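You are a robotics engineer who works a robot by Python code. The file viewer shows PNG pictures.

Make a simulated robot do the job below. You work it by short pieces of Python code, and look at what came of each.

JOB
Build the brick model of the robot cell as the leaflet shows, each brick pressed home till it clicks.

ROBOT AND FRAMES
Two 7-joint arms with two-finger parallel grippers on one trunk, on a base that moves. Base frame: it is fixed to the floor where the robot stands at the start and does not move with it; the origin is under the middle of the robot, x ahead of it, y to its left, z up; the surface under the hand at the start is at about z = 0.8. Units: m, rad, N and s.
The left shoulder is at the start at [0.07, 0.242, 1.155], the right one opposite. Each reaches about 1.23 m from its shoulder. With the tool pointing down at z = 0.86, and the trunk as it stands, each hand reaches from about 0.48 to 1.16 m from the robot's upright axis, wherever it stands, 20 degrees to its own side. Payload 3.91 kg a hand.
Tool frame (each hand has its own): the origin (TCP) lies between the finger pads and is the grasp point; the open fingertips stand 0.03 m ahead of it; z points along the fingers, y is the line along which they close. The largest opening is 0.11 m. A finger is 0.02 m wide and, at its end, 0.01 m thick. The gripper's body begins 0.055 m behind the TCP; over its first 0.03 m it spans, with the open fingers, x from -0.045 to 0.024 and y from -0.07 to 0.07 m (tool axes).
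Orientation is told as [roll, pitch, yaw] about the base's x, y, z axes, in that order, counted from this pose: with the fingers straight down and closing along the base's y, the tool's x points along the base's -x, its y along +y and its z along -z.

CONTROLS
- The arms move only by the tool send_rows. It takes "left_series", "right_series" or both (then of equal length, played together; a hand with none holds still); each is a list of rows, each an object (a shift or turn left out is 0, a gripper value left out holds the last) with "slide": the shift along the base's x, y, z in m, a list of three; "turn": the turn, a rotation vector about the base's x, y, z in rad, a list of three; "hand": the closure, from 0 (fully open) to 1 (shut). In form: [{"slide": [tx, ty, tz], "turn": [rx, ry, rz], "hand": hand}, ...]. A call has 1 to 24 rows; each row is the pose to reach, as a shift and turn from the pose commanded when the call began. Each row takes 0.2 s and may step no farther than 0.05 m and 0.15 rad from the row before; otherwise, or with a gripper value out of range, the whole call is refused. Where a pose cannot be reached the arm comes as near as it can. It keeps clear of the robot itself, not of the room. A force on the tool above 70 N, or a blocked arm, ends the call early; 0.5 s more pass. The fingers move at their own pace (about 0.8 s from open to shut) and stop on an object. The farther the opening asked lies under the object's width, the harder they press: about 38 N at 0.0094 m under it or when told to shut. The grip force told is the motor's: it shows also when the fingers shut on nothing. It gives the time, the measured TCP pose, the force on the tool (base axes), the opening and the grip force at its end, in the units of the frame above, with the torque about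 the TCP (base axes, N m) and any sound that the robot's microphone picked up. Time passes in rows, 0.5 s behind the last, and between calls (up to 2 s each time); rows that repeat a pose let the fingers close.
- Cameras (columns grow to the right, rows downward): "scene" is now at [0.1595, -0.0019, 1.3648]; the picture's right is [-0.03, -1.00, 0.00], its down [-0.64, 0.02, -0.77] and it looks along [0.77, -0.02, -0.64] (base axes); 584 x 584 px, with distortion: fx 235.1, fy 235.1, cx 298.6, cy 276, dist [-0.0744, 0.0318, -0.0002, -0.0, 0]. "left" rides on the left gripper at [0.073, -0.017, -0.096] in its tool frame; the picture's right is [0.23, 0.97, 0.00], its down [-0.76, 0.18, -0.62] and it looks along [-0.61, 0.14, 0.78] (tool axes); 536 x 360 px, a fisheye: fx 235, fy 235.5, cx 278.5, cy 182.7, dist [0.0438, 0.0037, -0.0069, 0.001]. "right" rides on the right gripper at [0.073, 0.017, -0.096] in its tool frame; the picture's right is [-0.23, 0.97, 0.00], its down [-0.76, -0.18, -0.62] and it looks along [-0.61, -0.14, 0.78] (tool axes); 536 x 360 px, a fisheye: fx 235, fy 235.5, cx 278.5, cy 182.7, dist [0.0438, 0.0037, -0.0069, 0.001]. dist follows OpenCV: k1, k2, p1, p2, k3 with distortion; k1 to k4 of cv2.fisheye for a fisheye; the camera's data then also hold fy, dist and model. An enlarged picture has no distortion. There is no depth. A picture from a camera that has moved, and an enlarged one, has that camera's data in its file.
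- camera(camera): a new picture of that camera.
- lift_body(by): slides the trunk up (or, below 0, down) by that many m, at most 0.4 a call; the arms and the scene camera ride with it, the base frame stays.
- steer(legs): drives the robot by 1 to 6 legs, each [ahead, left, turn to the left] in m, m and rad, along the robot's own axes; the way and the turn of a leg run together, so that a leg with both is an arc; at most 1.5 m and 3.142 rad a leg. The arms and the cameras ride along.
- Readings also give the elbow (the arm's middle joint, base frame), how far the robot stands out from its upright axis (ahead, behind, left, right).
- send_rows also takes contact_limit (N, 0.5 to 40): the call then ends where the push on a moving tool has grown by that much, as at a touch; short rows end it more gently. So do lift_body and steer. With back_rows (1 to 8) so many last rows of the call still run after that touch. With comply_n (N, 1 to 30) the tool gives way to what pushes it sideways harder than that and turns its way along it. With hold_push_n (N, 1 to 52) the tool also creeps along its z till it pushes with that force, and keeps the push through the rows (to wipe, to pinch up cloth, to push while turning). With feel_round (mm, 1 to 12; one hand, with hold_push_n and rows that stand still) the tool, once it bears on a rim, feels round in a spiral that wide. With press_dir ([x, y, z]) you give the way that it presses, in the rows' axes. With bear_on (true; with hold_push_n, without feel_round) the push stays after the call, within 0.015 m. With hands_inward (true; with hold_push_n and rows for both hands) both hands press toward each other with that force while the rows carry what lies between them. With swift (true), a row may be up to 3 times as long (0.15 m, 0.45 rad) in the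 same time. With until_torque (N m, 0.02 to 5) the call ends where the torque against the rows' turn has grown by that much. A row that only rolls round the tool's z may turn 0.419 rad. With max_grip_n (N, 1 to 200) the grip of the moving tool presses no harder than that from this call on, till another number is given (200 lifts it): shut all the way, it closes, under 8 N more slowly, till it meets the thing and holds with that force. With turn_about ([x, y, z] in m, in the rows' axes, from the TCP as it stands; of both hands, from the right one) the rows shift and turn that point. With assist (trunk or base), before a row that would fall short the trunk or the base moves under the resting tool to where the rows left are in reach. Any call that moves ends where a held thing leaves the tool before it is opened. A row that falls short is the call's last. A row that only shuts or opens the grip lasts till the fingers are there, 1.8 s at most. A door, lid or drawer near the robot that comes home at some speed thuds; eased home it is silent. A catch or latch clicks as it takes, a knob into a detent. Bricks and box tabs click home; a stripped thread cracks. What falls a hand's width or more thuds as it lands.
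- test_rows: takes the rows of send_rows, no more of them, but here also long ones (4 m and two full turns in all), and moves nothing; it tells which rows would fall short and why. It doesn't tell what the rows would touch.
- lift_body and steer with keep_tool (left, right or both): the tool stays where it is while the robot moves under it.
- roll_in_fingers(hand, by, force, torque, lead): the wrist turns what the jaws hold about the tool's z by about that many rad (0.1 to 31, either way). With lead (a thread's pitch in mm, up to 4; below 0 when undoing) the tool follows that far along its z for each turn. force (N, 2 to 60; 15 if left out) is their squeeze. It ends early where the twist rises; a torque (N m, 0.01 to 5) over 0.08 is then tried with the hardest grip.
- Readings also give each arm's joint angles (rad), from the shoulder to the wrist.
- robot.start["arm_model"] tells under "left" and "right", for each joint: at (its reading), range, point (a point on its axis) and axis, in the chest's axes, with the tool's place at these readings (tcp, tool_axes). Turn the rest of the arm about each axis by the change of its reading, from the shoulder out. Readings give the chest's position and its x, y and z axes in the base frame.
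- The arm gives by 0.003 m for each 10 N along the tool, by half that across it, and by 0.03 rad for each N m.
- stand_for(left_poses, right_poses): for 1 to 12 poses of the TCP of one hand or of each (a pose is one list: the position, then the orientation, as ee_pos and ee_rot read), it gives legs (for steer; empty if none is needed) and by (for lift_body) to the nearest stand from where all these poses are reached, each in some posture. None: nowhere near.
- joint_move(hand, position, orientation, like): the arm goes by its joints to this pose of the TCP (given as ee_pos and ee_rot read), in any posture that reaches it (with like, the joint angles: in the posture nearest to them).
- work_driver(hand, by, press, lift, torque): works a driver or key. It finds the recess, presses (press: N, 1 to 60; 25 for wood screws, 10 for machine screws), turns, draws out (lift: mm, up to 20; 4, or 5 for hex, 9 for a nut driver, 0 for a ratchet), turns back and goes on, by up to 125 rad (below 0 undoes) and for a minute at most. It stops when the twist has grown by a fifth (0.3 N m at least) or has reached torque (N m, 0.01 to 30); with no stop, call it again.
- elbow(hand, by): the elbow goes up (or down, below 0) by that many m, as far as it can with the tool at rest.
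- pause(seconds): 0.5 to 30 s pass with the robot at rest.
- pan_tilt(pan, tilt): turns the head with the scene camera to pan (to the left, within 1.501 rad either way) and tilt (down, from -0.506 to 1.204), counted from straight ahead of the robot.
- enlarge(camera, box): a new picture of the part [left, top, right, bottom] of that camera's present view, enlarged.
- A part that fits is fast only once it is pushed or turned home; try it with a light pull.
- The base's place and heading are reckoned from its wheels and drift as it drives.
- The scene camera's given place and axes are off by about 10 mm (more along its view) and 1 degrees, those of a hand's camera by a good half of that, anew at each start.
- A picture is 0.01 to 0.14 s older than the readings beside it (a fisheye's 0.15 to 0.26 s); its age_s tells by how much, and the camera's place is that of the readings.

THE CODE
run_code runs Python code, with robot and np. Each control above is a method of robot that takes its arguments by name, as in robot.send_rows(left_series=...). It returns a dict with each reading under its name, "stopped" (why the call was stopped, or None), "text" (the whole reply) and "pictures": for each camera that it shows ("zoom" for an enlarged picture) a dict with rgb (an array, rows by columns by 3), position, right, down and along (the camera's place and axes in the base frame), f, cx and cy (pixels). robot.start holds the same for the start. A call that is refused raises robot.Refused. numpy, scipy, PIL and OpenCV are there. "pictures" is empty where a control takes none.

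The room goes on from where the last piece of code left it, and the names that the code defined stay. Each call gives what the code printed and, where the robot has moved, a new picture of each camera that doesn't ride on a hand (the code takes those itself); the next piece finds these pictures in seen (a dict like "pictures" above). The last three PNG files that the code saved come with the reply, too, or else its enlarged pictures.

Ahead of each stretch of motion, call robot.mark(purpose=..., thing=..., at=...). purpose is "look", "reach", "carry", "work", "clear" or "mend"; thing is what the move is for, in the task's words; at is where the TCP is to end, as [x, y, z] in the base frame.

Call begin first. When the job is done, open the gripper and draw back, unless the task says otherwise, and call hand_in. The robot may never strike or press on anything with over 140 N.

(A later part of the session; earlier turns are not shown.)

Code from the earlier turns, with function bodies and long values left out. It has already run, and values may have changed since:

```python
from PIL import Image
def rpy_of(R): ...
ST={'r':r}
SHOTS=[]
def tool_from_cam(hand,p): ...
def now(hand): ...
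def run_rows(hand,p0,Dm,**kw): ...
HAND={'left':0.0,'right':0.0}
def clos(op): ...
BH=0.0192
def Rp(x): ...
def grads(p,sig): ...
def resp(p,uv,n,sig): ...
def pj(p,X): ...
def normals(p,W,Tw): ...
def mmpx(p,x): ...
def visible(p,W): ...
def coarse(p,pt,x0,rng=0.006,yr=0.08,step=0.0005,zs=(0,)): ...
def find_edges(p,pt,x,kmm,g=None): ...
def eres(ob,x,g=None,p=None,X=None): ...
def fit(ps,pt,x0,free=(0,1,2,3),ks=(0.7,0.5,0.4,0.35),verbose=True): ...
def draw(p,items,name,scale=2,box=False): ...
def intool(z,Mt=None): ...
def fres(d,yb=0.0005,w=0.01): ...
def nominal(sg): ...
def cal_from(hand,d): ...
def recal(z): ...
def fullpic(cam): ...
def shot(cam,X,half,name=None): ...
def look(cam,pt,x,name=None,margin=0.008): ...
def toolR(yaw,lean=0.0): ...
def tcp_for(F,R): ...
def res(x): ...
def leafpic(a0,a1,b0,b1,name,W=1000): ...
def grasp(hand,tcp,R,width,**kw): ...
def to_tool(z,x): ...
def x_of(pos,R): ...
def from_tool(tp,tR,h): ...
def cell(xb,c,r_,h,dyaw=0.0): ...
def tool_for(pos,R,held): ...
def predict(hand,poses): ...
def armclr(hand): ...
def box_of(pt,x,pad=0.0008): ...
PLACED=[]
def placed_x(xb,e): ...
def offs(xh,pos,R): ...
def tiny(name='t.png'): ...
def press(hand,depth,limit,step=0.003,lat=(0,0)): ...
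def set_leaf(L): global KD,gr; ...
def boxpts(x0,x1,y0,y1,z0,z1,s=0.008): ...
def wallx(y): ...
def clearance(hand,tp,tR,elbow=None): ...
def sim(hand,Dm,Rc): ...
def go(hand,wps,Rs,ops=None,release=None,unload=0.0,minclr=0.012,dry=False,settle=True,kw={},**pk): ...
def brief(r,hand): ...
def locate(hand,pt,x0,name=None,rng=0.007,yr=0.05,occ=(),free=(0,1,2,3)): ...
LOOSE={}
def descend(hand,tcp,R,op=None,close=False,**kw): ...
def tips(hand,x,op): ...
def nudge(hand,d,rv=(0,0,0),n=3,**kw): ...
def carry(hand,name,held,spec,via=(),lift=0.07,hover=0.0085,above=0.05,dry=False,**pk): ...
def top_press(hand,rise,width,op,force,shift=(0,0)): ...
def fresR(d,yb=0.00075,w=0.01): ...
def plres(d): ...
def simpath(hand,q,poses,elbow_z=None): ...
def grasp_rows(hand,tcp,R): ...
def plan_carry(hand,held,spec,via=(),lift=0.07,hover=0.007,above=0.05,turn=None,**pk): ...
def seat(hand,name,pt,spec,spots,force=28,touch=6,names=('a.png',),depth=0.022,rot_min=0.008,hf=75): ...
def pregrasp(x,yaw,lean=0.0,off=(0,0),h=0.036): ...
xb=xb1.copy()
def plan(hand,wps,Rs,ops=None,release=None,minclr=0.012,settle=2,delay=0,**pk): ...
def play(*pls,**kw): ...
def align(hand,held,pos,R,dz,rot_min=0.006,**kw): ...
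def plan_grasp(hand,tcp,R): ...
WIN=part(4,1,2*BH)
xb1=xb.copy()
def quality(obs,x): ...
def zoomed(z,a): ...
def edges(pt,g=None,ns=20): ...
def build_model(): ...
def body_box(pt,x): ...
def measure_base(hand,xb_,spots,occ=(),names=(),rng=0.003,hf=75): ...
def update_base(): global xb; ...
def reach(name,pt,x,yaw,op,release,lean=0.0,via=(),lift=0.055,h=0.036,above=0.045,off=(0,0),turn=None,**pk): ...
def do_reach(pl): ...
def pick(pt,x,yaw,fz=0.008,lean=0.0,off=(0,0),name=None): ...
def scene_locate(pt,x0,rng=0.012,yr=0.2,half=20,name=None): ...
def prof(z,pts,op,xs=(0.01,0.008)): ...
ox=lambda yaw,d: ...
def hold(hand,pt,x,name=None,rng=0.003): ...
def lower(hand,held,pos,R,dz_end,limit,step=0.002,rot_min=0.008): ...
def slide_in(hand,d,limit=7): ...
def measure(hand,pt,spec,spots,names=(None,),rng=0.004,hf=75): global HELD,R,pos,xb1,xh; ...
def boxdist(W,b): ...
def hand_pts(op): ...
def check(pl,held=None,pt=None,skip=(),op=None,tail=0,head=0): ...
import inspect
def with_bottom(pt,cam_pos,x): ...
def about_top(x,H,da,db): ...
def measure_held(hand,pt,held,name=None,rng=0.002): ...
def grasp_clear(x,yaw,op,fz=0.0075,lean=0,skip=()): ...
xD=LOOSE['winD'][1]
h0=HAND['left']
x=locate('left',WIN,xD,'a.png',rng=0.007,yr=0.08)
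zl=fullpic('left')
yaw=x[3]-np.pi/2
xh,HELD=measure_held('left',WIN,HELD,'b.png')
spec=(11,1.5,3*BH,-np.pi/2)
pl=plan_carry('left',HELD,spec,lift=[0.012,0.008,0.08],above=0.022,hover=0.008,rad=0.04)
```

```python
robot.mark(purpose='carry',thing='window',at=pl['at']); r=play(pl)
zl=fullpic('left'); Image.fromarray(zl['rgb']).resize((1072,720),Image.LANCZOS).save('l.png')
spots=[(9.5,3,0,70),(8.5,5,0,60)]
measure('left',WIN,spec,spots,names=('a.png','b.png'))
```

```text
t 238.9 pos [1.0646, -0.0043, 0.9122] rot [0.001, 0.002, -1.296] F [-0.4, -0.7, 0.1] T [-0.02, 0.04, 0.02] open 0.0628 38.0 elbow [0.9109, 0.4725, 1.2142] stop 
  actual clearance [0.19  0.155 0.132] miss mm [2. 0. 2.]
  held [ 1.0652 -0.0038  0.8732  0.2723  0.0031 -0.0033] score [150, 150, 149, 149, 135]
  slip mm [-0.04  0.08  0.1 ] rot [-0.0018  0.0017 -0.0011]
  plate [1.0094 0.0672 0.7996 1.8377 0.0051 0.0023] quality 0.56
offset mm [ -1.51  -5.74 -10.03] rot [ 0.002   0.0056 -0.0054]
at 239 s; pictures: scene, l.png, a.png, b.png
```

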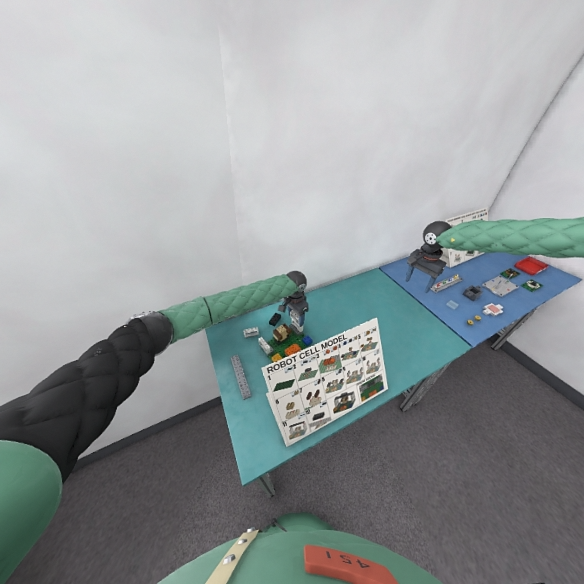

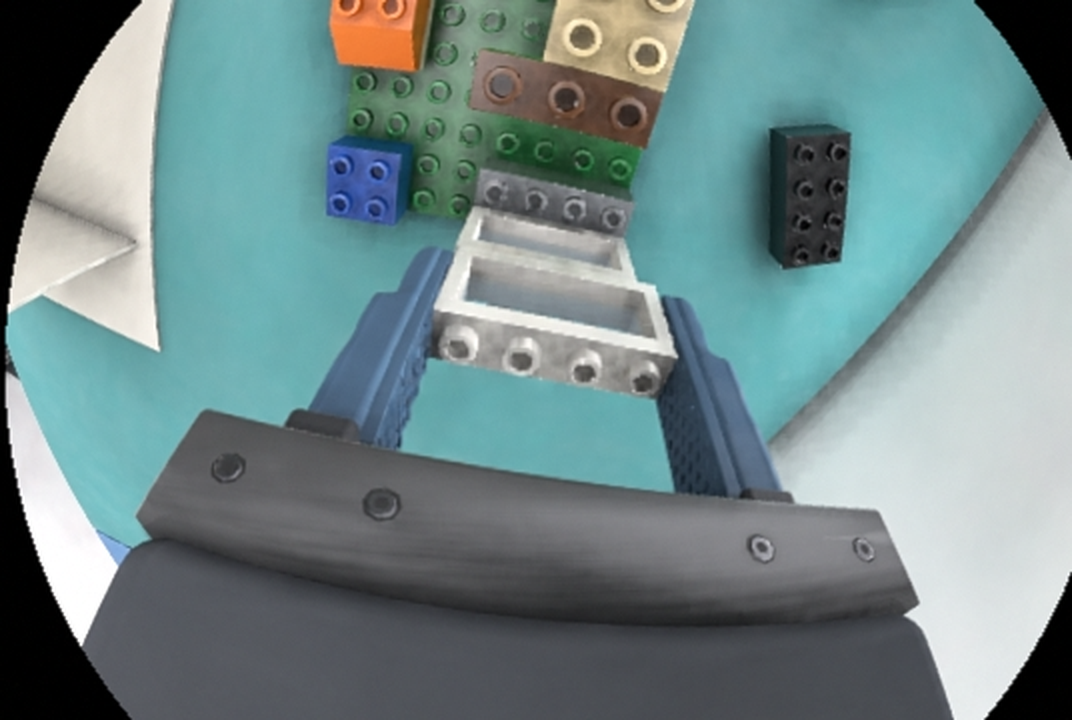

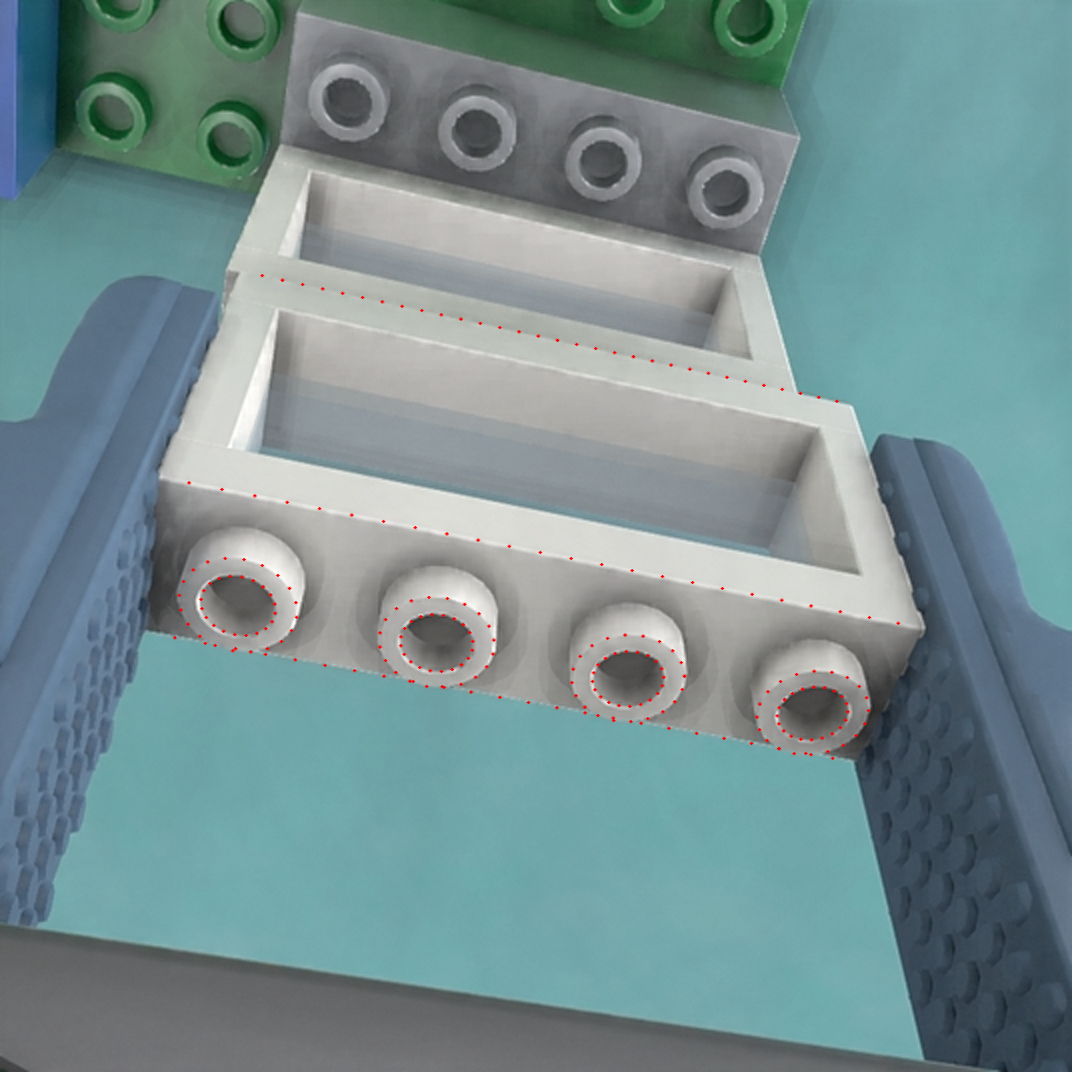

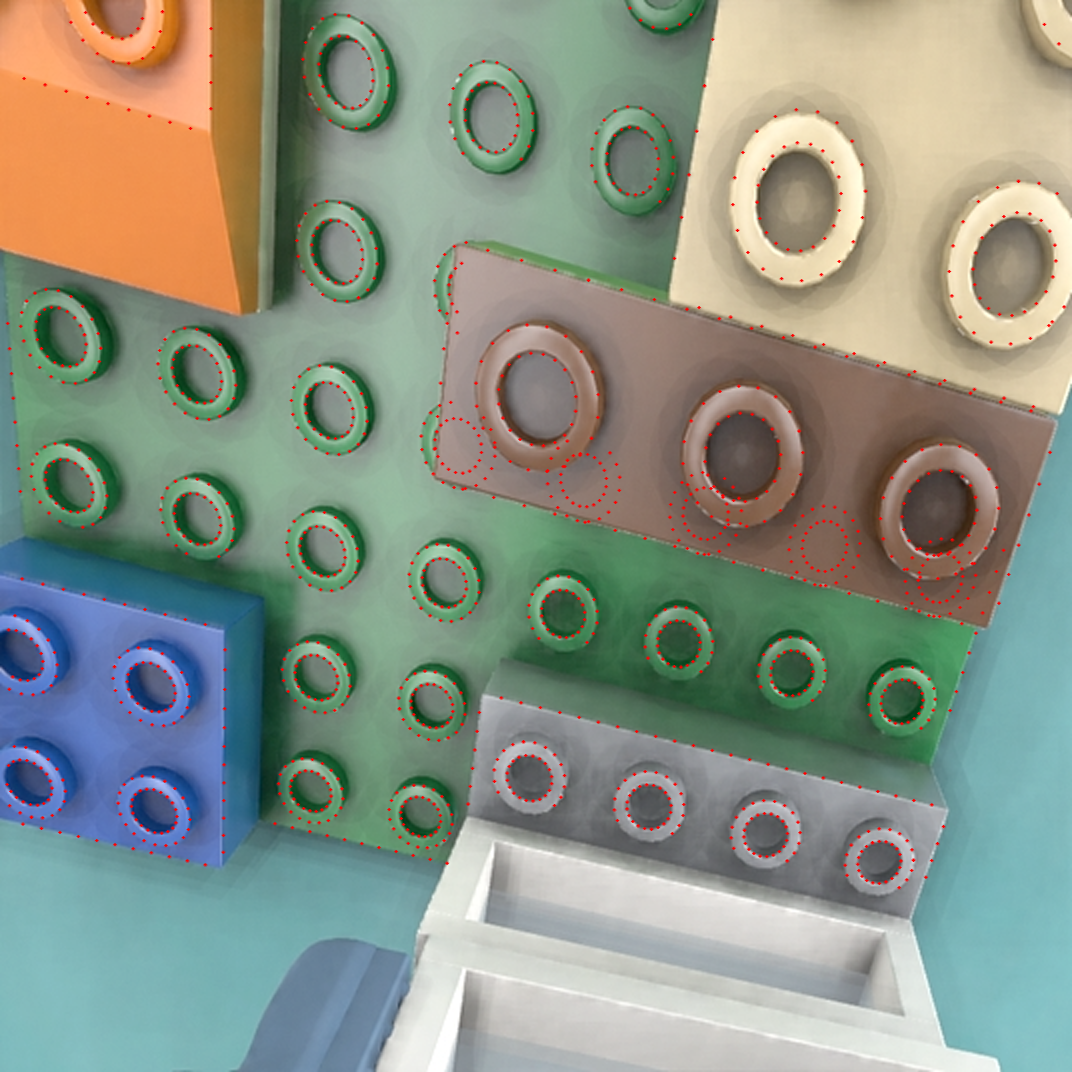

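```python
old=[s for s in SHOTS if s['cam']=='scene' and s['t']>200]
print([(s['id'],s['t'],s['position'].round(4) if hasattr(s['position'],'round') else s['position']) for s in old])
zn=shot('scene',[1.03,0.12,0.82],60,'t.png')
M=build_model()
for s in (old[0],zn):
    s['occ']=[body_box(e[1],placed_x(xb,e)) for e in PLACED]
    y=coarse(s,M,xb.copy(),rng=0.008,yr=0.02,step=0.001); y,obs=fit([s],M,y,free=(0,1,3),ks=(2,1.5,1.2,1),verbose=True)
print(ST['r']['text'][:1500])
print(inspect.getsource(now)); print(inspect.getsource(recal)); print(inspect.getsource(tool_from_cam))
```

```text
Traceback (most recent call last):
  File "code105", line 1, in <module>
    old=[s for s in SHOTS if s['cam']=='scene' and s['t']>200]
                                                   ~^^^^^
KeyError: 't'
at 239 s; pictures: none, as the robot has not moved
```

```python
old=[s for s in SHOTS if s['cam']=='scene' and s.get('t',0)>200]
print([(s['id'],s['t'],np.round(s['position'],4)) for s in old])
zn=shot('scene',[1.03,0.12,0.82],60,'t.png')
M=build_model()
for s in ([o for o in old if o['t']>207][0],zn):
    s['occ']=[body_box(e[1],placed_x(xb,e)) for e in PLACED]
    y=coarse(s,M,xb.copy(),rng=0.008,yr=0.02,step=0.001); y,obs=fit([s],M,y,free=(0,1,3),ks=(2,1.5,1.2,1),verbose=True)
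print(ST['r']['text'][:1500])
```

```text
[(271, 207.9, array([0.4383, 0.2572, 1.6954])), (306, 229.8, array([0.439 , 0.2547, 1.6959]))]
fit [1.0104 0.0701 0.7993 1.8469 0.     0.    ] n 2206 / 3856 mad mm 0.337 mm/px 0.930
fit [1.0108 0.0667 0.7993 1.8328 0.     0.    ] n 2725 / 3923 mad mm 0.308 mm/px 0.932
time: 238.9
left_ee_pos: [1.0646, -0.0043, 0.9122]
left_ee_rot: [0.001, 0.002, -1.296]
left_force: [-0.4, -0.7, 0.1]
left_mean force: [-0.06, -0.02, 0.16]
left_torque: [-0.02, 0.04, 0.02]
left_opening: 0.0628
left_grasp_force: 38.0
left_joint angles: [1.018, 0.3, -1.41, 1.253, 1.063, -1.389, 0.042]
left_elbow: [0.9109, 0.4725, 1.2142]
right_ee_pos: [0.8586, -0.4157, 1.1313]
right_ee_rot: [-0.004, 0.003, -1.3]
right_force: [0.4, -0.8, -0.5]
right_mean force: [0.0, 0.02, 0.35]
right_torque: [0.01, 0.0, -0.03]
right_opening: 0.0698
right_grasp_force: 0.1
right_joint angles: [1.773, 1.0, -2.161, 1.613, -1.477, 1.147, -1.663]
right_elbow: [0.3928, -0.4483, 1.5327]
left joints allow a turn about the tool's z of: [2.967, -3.491]
trunk travel left (down, up): [-0.932, 0.008]
robot x, y, heading: [0.2887, 0.3269, -0.376]
stands out: [0.903, 0.27, 0.454, 0.78]
chest position: [0.3016, 0.3154, 1.4875]
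chest axes: [[0.9272, -0.3745, -0.0106], [0.3745, 0.9272, 0.0032], [0.0086, -0.0069, 0.9999]]
head pan, tilt: [-0.031, 0.682]
at 239 s; pictures: t.png
```

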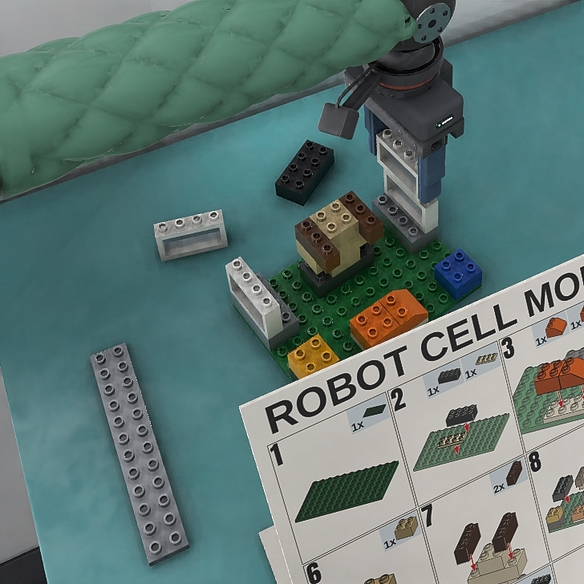

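```python
xb=xb1.copy(); xb[4:]=0; xb[2]=0.7993
measure('left',WIN,spec,spots)
ok=seat('left','window',WIN,spec,spots,force=28,touch=6,rot_min=0.008)
if ok: PLACED.append(('win right top',WIN,*spec)); update_base()
```

```text
held [ 1.0652 -0.0038  0.8732  0.2722  0.003  -0.0033] score [151, 150, 150, 150, 134]
  slip mm [-0.01  0.    0.  ] rot [-0.     -0.0001  0.0001]
  plate [1.0094 0.0672 0.7996 1.8377 0.005  0.0022] quality 0.61
offset mm [ -1.52  -5.72 -10.02] rot [ 0.002   0.0055 -0.0053]
t 240.5 pos [1.0632, -0.0101, 0.9051] rot [0.001, 0.002, -1.296] F [0.1, -0.5, -2.0] T [-0.04, -0.01, -0.04] open 0.0628 37.3 elbow [0.9074, 0.4615, 1.2134] stop stopped in row 5 (left hand): the force on the tool changed by as much as w
  held [ 1.0625 -0.0107  0.8663  0.2715 -0.0006 -0.0018] score [163, 162, 162, 162, 157]
  slip mm [ 0.01 -0.06 -0.03] rot [ 0.0015 -0.0007  0.0008]
  plate [1.0079 0.0661 0.8002 1.8386 0.0024 0.0017] quality 0.60
offset mm [-0.34  0.22 -2.45] rot [ 0.003   0.0035 -0.0037]
t 242.4 pos [1.0635, -0.0119, 0.9022] rot [0.001, 0.004, -1.298] F [1.3, -0.7, 4.0] T [-0.05, 0.02, -0.01] open 0.0628 37.7 elbow [0.9072, 0.4607, 1.207] stop stopped in row 7 (left hand): the force on the tool changed by as much as w
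  >> ['heard: click']
  held [ 1.0625 -0.0106  0.8632  0.2686  0.0116  0.0046] score [137, 137, 137, 137, 137]
  slip mm [ 0.52 -0.12 -0.09] rot [0.0028 0.0106 0.0021]
  plate [1.0082 0.0659 0.7998 1.8381 0.005  0.0014] quality 0.61
offset mm [-0.1  -0.23  0.12] rot [-0.0066 -0.0032 -0.0012]
clicked True
at 242 s; pictures: scene, a.png
```

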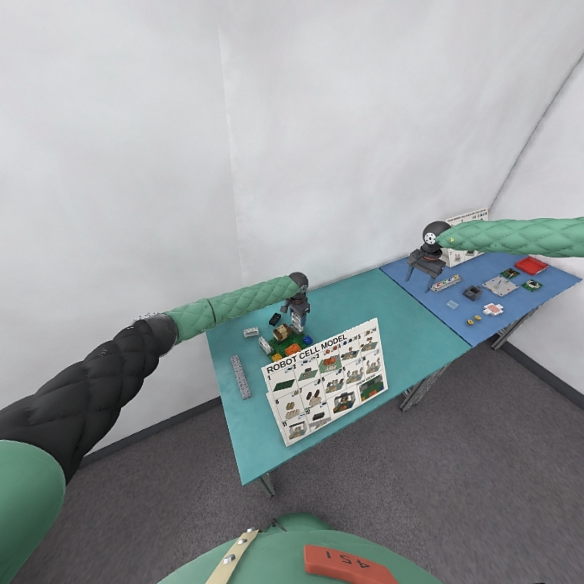

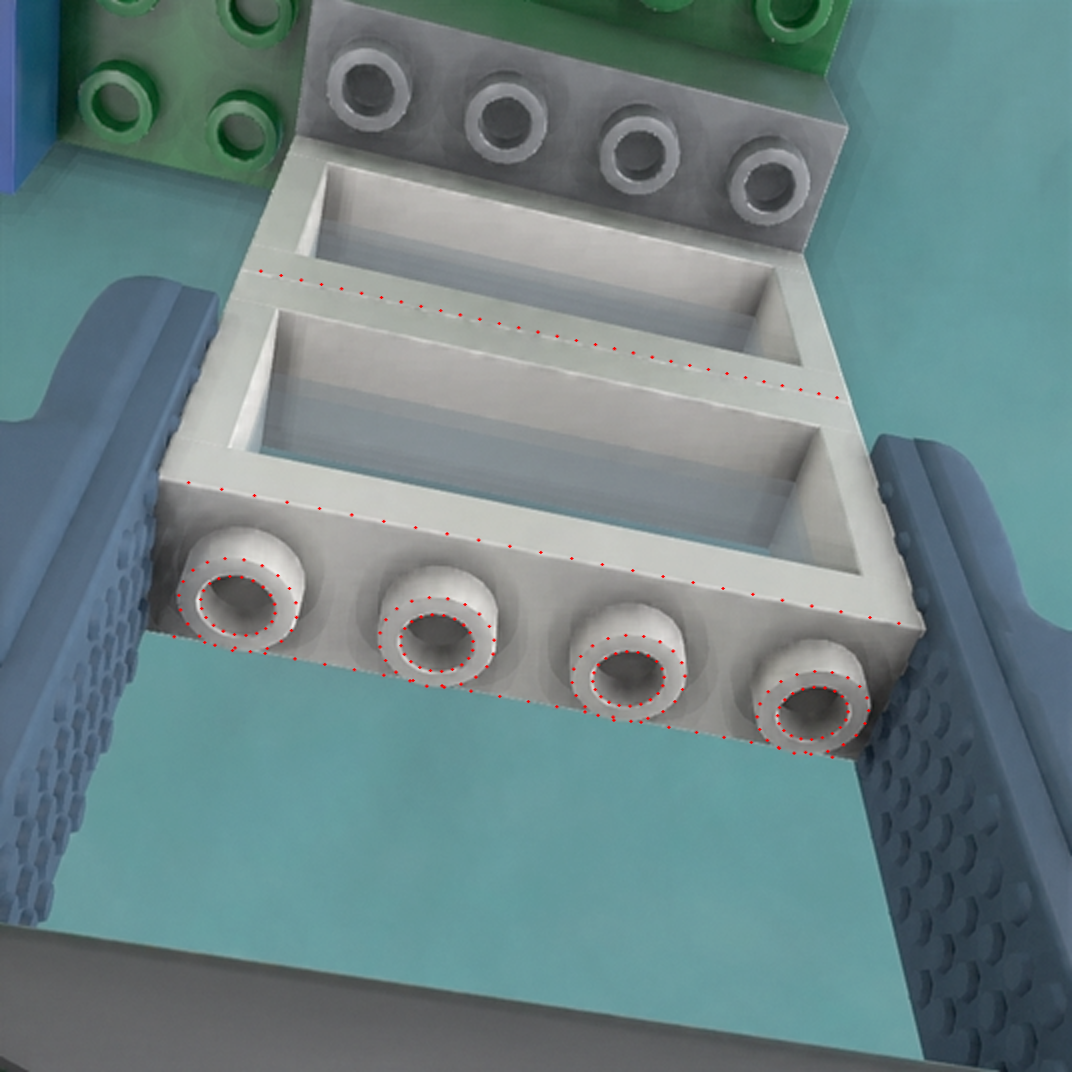

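```python
xB=LOOSE['winB'][1]; yaw=xB[3]-np.pi
pl=reach('window',WIN,xB,yaw,0.036,0.082,lift=0.07,h=0.047,above=0.04,rad=0.02)
h0=HAND['left']; HAND['left']=clos(0.082); w=check(pl); HAND['left']=h0; print(pl['D'].round(3))
grasp_clear(xB,yaw,0.036,skip=('winB',))
assert w['fingers'][0]>0.007
r=do_reach(pl)
x=locate('left',WIN,xB,'a.png',rng=0.005); print((x-xB).round(4))
zl=fullpic('left'); Image.fromarray(zl['rgb']).resize((1072,720),Image.LANCZOS).save('l.png')
```

```text
plan: 13 rows, hand-leaflet 0.183, forearm-leaflet 0.153, wall 0.068, ik err 0.0000, elbow end [0.91 0.62 1.23] q [ 0.98  0.58 -1.43  1.34  1.13 -1.27 -0.53]
  nearest: {'fingers': (0.0084, 'win right top', 0.0), 'body': (0.052, 'win right top', 1.0)}
[[ 1.063 -0.011  0.903  0.     0.     0.     0.255]
 [ 1.063 -0.011  0.921  0.     0.     0.     0.255]
 [ 1.063 -0.011  0.954 -0.    -0.    -0.     0.255]
 [ 1.072  0.019  0.965 -0.001 -0.    -0.061  0.316]
 [ 1.083  0.057  0.954 -0.001 -0.    -0.138  0.394]
 [ 1.095  0.095  0.944 -0.002 -0.    -0.215  0.473]
 [ 1.106  0.133  0.933 -0.003 -0.    -0.292  0.551]
 [ 1.118  0.171  0.923 -0.003 -0.    -0.369  0.629]
 [ 1.124  0.191  0.903 -0.004 -0.    -0.411  0.671]
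 [ 1.124  0.192  0.885 -0.004 -0.    -0.412  0.673]
 [ 1.124  0.192  0.878 -0.004 -0.    -0.412  0.673]
 [ 1.124  0.192  0.877 -0.004 -0.    -0.412  0.673]
 [ 1.124  0.192  0.877 -0.004 -0.    -0.412  0.673]
 [ 1.124  0.192  0.877 -0.004 -0.    -0.412  0.673]]
  at grasp {'fingers': (0.0389, 'win left low'), 'body': (0.0248, 'win left low')}
t 245.8 pos [1.1225, 0.1918, 0.8758] rot [0.004, -0.006, -1.705] F [0.7, -0.4, 0.2] T [0.02, -0.05, 0.03] open 0.0358 0.1 elbow [0.908, 0.6312, 1.2301] stop 
  actual clearance [0.237 0.237 0.07 ] miss mm [-1.3  0.7 -0.4]
fit [1.1234 0.1922 0.7997 1.4294 0.     0.    ] n 183 / 220 mad mm 0.033 mm/px 0.196
[-0.0009  0.0001 -0.0001 -0.0023  0.      0.    ]
at 246 s; pictures: scene, a.png, l.png
```

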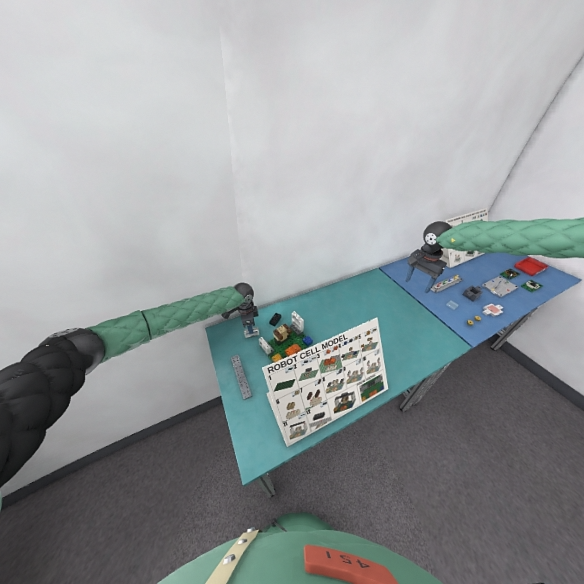

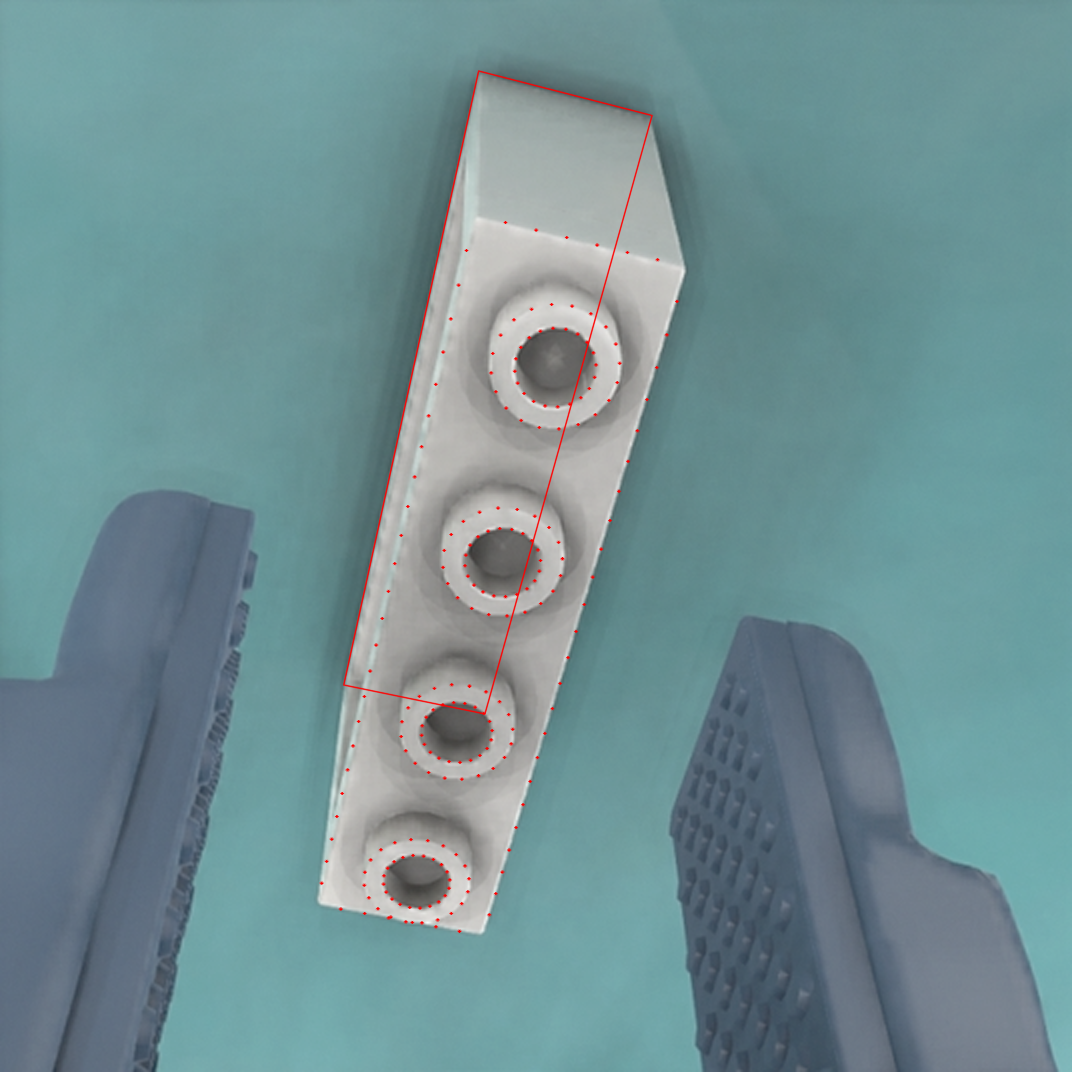

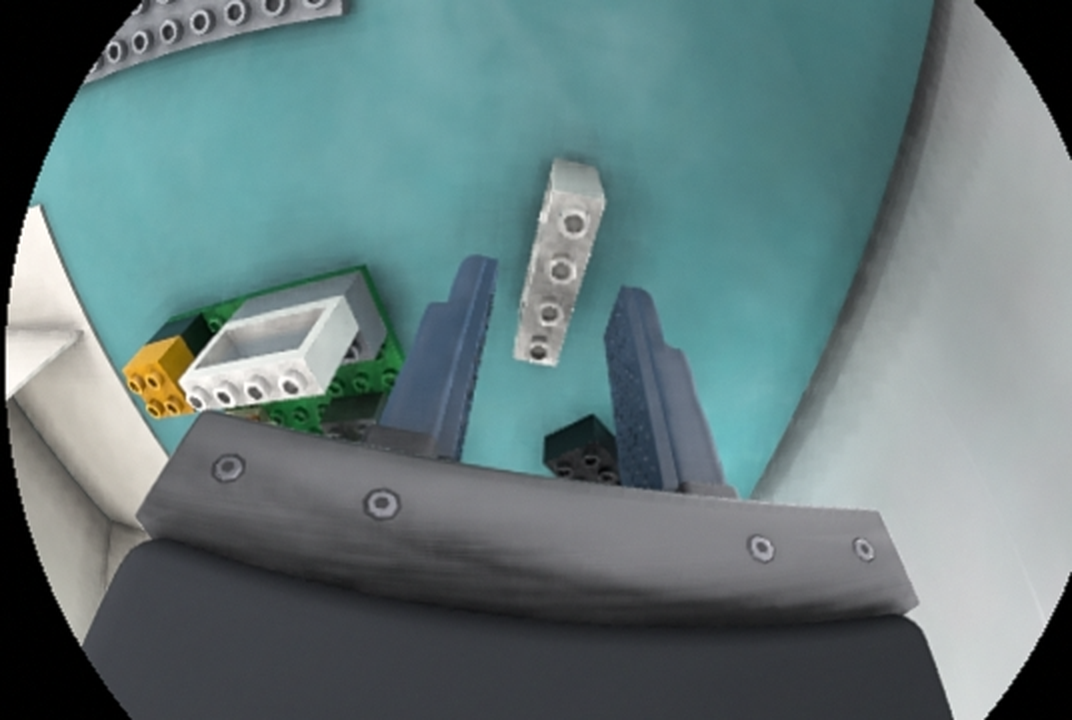

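```python
yaw=x[3]-np.pi
LOOSE.pop('winB'); HELD=pick(WIN,x,yaw,fz=0.0062)
xh,H2=measure_held('left',WIN,HELD,'b.png'); print(xh.round(4),(H2[0]*1000).round(2)); HELD=H2
spec=(0,1.5,3*BH,np.pi/2); print(rpy_of(tool_for(*cell(xb,*spec),HELD)[1]))
pl=plan_carry('left',HELD,spec,lift=[0,0,0.092],above=0.022,hover=0.008,rad=0.03); check(pl,HELD,WIN,op=0.016,tail=0.0); print(pl['D'].round(3))
```

```text
t 247.6 pos [1.1249, 0.1922, 0.8347] rot [0.001, 0.0, -1.714] F [0.3, -0.8, -0.4] T [0.01, 0.0, -0.01] open 0.0146 37.7 elbow [0.9025, 0.611, 1.2105] stop 
fit [1.1234 0.1921 0.8004 1.4299 0.     0.    ] n 144 / 171 mad mm 0.034 mm/px 0.187
  in hand mm [-0.18  0.03 35.67] up in tool [ 0.0007 -0.001  -1.    ] x in tool [ 1.     -0.0015  0.0007]
  held [ 1.1234  0.1916  0.8     1.4306 -0.0042  0.0018] score [131, 130, 130, 130, 129]
[ 1.1234  0.1916  0.8     1.4306 -0.0042  0.0018] [-0.64  0.04 36.06]
[0.00020958 0.00517611 0.26478416]
  plan: 22 rows, hand-leaflet 0.128, forearm-leaflet 0.147, wall 0.069, ik err 0.0000, elbow end [0.86 0.63 1.15] q [ 0.76  0.56 -1.16  1.6   0.91 -1.5   1.57]
  nearest: {'fingers': (0.0093, 'win left low', 22.0), 'body': (0.0236, 'win left low', 0.0), 'held': (0.0147, 'win left low', 17.75)}
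[[1.123 0.192 0.856 0.    0.    0.    1.   ]
 [1.123 0.192 0.891 0.    0.    0.    1.   ]
 [1.118 0.191 0.918 0.    0.    0.1   1.   ]
 [1.111 0.188 0.925 0.001 0.    0.233 1.   ]
 [1.104 0.186 0.927 0.001 0.001 0.366 1.   ]
 [1.096 0.184 0.928 0.001 0.001 0.498 1.   ]
 [1.089 0.182 0.928 0.001 0.001 0.631 1.   ]
 [1.082 0.18  0.929 0.002 0.001 0.764 1.   ]
 [1.075 0.177 0.929 0.002 0.001 0.897 1.   ]
 [1.068 0.175 0.929 0.002 0.002 1.03  1.   ]
 [1.06  0.173 0.929 0.003 0.002 1.163 1.   ]
 [1.053 0.171 0.929 0.003 0.002 1.296 1.   ]
 [1.046 0.169 0.929 0.003 0.002 1.428 1.   ]
 [1.039 0.167 0.929 0.004 0.002 1.561 1.   ]
 [1.031 0.164 0.928 0.004 0.003 1.694 1.   ]
 [1.024 0.162 0.927 0.004 0.003 1.827 1.   ]
 [1.019 0.161 0.924 0.004 0.003 1.927 1.   ]
 [1.016 0.16  0.916 0.005 0.003 1.978 1.   ]
 [1.016 0.16  0.908 0.005 0.003 1.978 1.   ]
 [1.016 0.16  0.907 0.005 0.003 1.978 1.   ]
 [1.016 0.16  0.907 0.005 0.003 1.978 1.   ]
 [1.016 0.16  0.907 0.005 0.003 1.978 1.   ]]
at 248 s; pictures: scene, b.png
```

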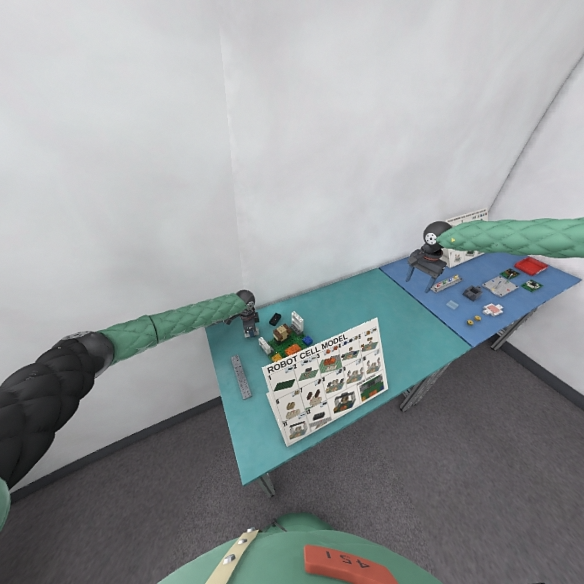

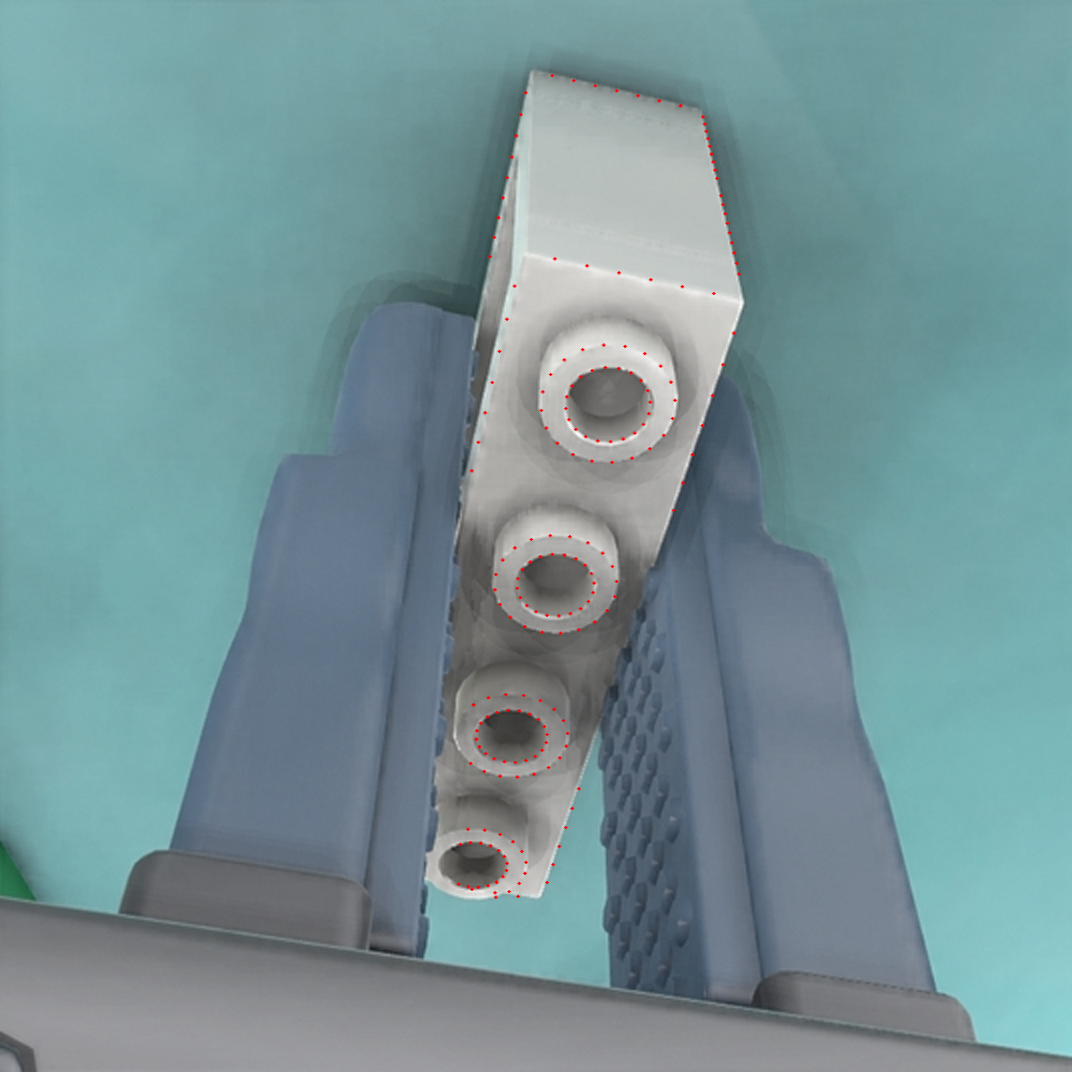

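```python
robot.mark(purpose='carry',thing='window',at=pl['at']); r=play(pl)
zl=fullpic('left'); Image.fromarray(zl['rgb']).resize((1072,720),Image.LANCZOS).save('l.png')
spots=[(1.5,3.5,0.01,65),(3.5,5,0,60)]
measure('left',WIN,spec,spots,names=('a.png','b.png'))
```

```text
t 252.1 pos [1.0163, 0.1607, 0.9064] rot [0.005, 0.004, 0.265] F [-0.3, 0.1, -1.2] T [-0.01, -0.03, -0.02] open 0.0146 37.7 elbow [0.8543, 0.6409, 1.1572] stop 
  actual clearance [0.132 0.147 0.189] miss mm [ 0.6  0.6 -1.1]
  held [ 1.0169  0.1601  0.8705 -2.875  -0.0071 -0.0008] score [134, 134, 134, 133, 133]
  slip mm [ 0.28 -0.53 -0.22] rot [0.0108 0.0026 0.0015]
  plate [ 1.0082  0.067   0.7988  1.8361 -0.0005  0.0004] quality 0.55
offset mm [-0.88  0.22 -7.71] rot [ 0.0066  0.0012 -0.0014]
at 252 s; pictures: scene, l.png, a.png, b.png
```

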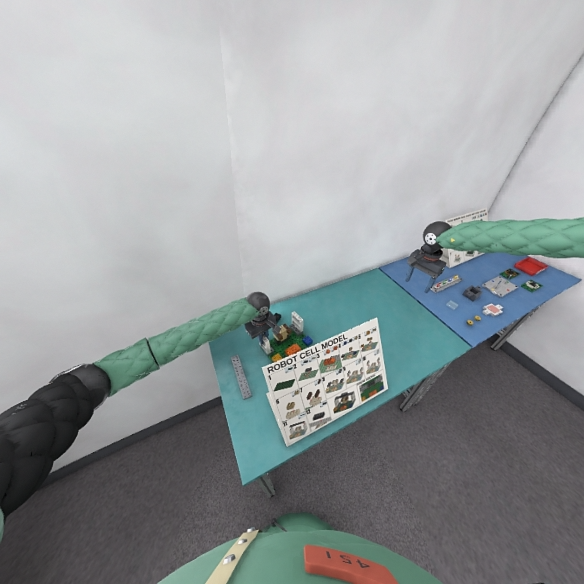

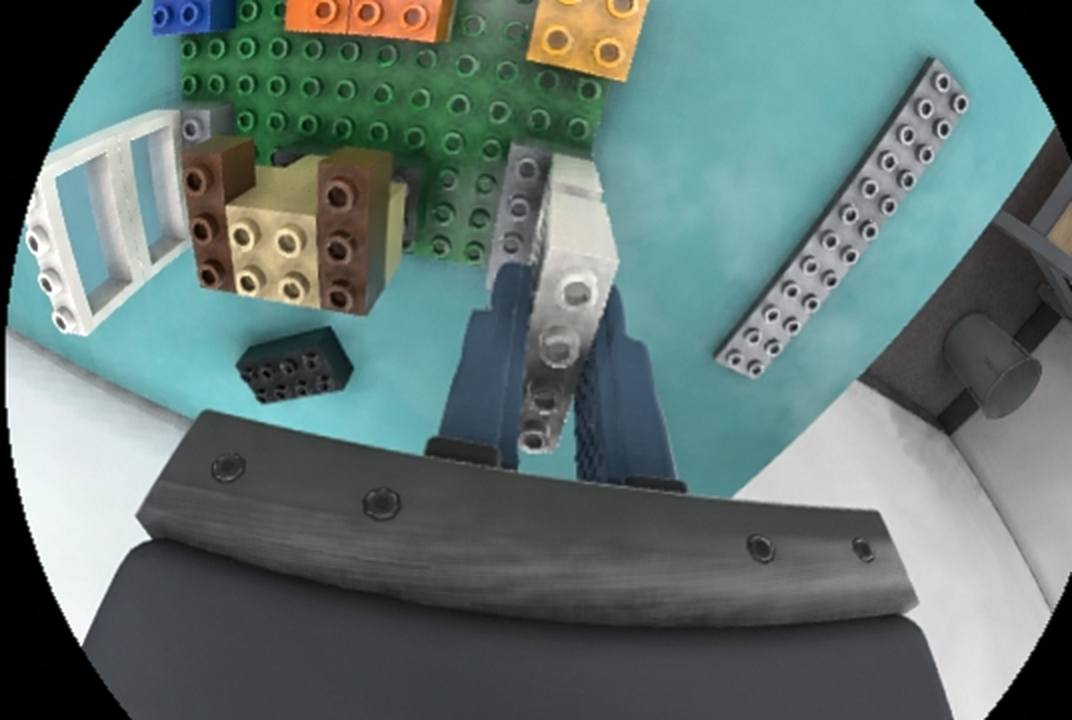

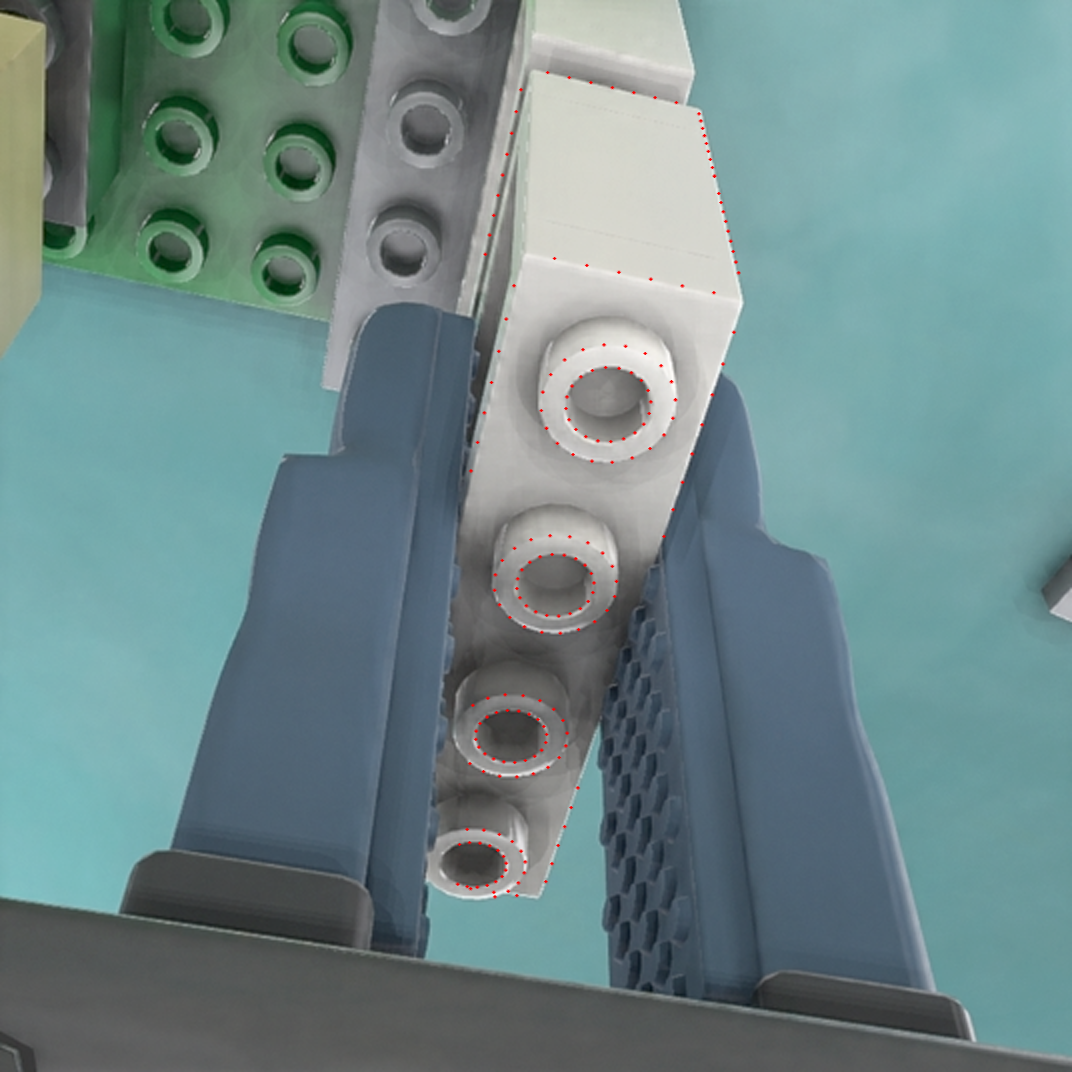

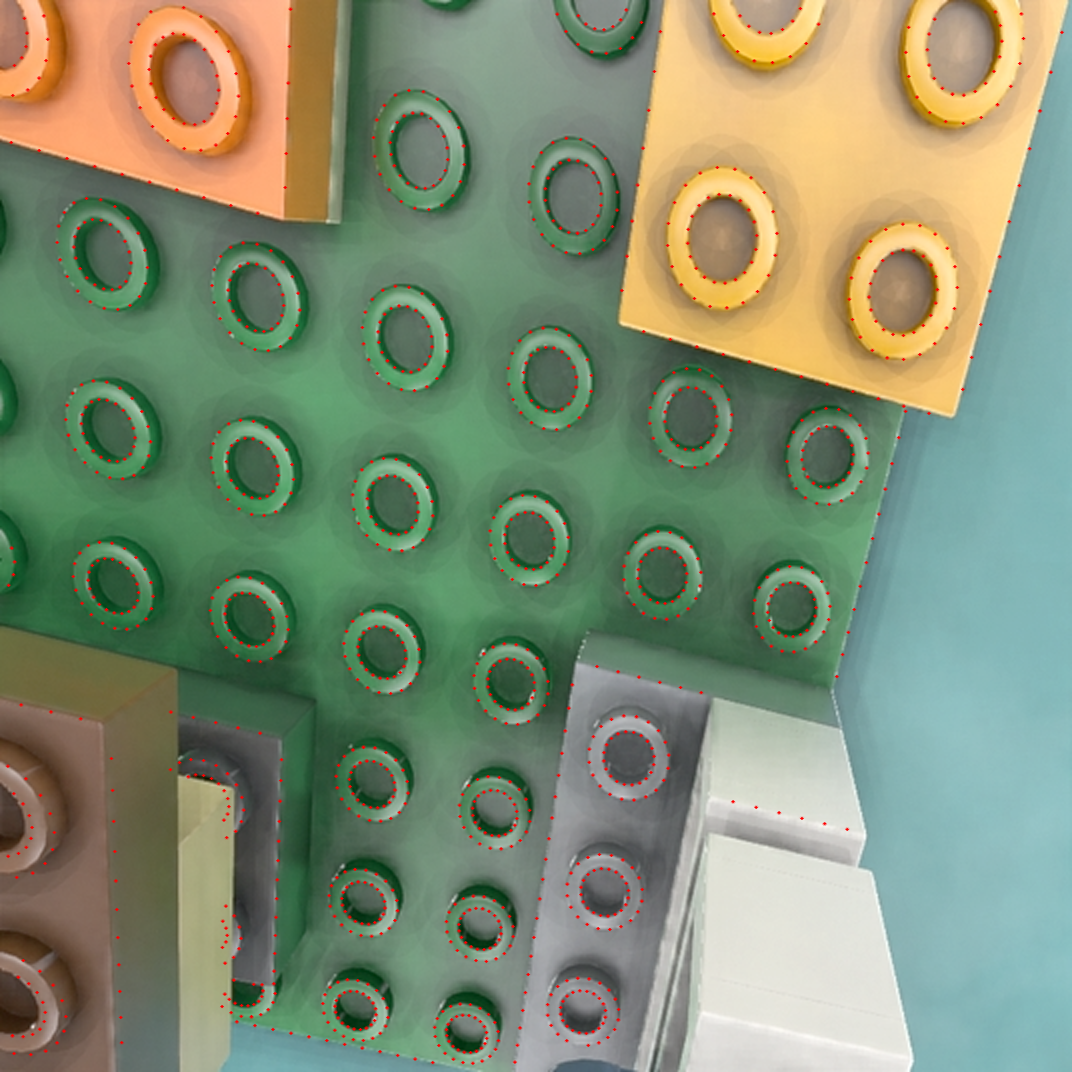

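```python
z=shot('left',cell(xb1,5.5,1.8,4*BH)[0],62,'a.png')
for nm in ['brown left','tan 2x2 top','brown right']:
    e=[e for e in PLACED if e[0]==nm][0]; x0=placed_x(xb1,e)
    y=coarse(z,e[1],x0,rng=0.0015,yr=0.01); y,_=fit(z,e[1],y,free=(0,1,2,3),verbose=False); print(nm,((y-x0)[:3]*1000).round(2),(y-x0)[3:].round(4))
    y2,_=fit(z,e[1],x0*0+np.r_[y[:2],x0[2],y[3:]],free=(0,1,3),verbose=False); print('   z fixed',((y2-x0)[:3]*1000).round(2))
z=shot('scene',cell(xb1,5.5,1.8,3*BH)[0],25,'b.png')
```

```text
brown left [-0.32 -0.46  0.5 ] [-0.0035  0.      0.    ]
   z fixed [-0.02 -0.6   0.  ]
tan 2x2 top [ 0.2  -0.69 -0.21] [0.0014 0.     0.    ]
   z fixed [ 0.06 -0.6   0.  ]
brown right [-0.19 -0.18  0.09] [-0.0005  0.      0.    ]
   z fixed [-0.13 -0.25  0.  ]
at 252 s; pictures: a.png, b.png
```

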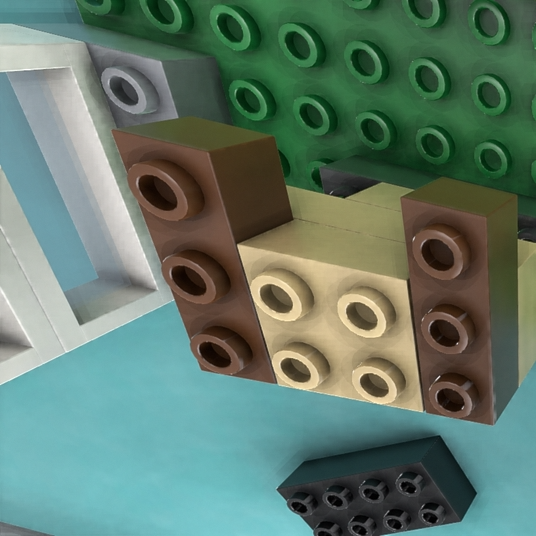

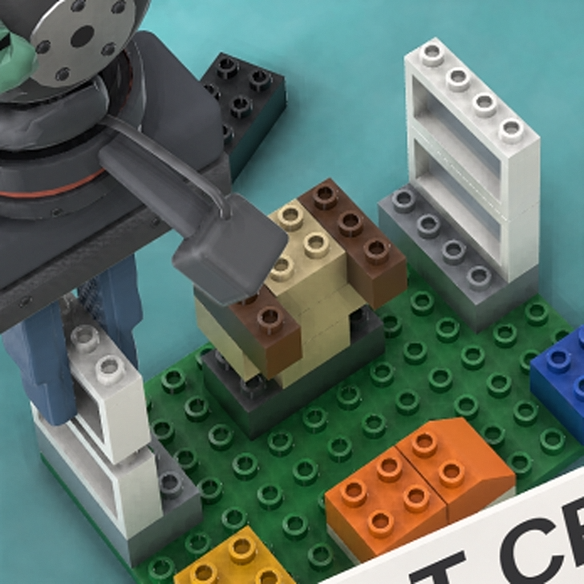

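```python
ok=seat('left','window',WIN,spec,spots,force=28,touch=6,rot_min=0.012)
if ok: PLACED.append(('win left top',WIN,*spec)); update_base()
```

```text
t 253.7 pos [1.0162, 0.1596, 0.902] rot [0.005, 0.004, 0.265] F [-0.9, -0.6, 0.6] T [0.01, -0.03, -0.01] open 0.0146 37.9 elbow [0.8535, 0.6388, 1.1535] stop stopped in row 5 (left hand): the force on the tool changed by as much as w
  held [ 1.0159  0.1599  0.8652 -2.8748  0.0015  0.0011] score [132, 131, 131, 120, 115]
  slip mm [-0.08  0.28  0.08] rot [-0.0071 -0.0004 -0.0008]
  plate [1.0079 0.067  0.7985 1.8376 0.0011 0.001 ] quality 0.58
offset mm [-0.27  0.3  -2.67] rot [-0.0004 -0.     -0.    ]
t 255.6 pos [1.0166, 0.1596, 0.8996] rot [0.005, -0.001, 0.265] F [0.4, -1.5, 3.9] T [-0.06, -0.12, 0.01] open 0.0146 37.8 elbow [0.8555, 0.637, 1.1498] stop stopped in row 7 (left hand): the force on the tool changed by as much as w
  >> ['heard: click']
  held [ 1.0179  0.161   0.8622 -2.8773  0.0151 -0.0097] score [133, 133, 127, 126, 114]
  slip mm [-0.95  0.59  0.63] rot [-0.0113 -0.0106  0.0021]
  plate [ 1.009   0.0672  0.7989  1.8365  0.0004 -0.0008] quality 0.60
offset mm [-1.09 -0.53  0.74] rot [-0.0147  0.0089  0.0014]
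clicked True
at 256 s; pictures: scene, a.png
```

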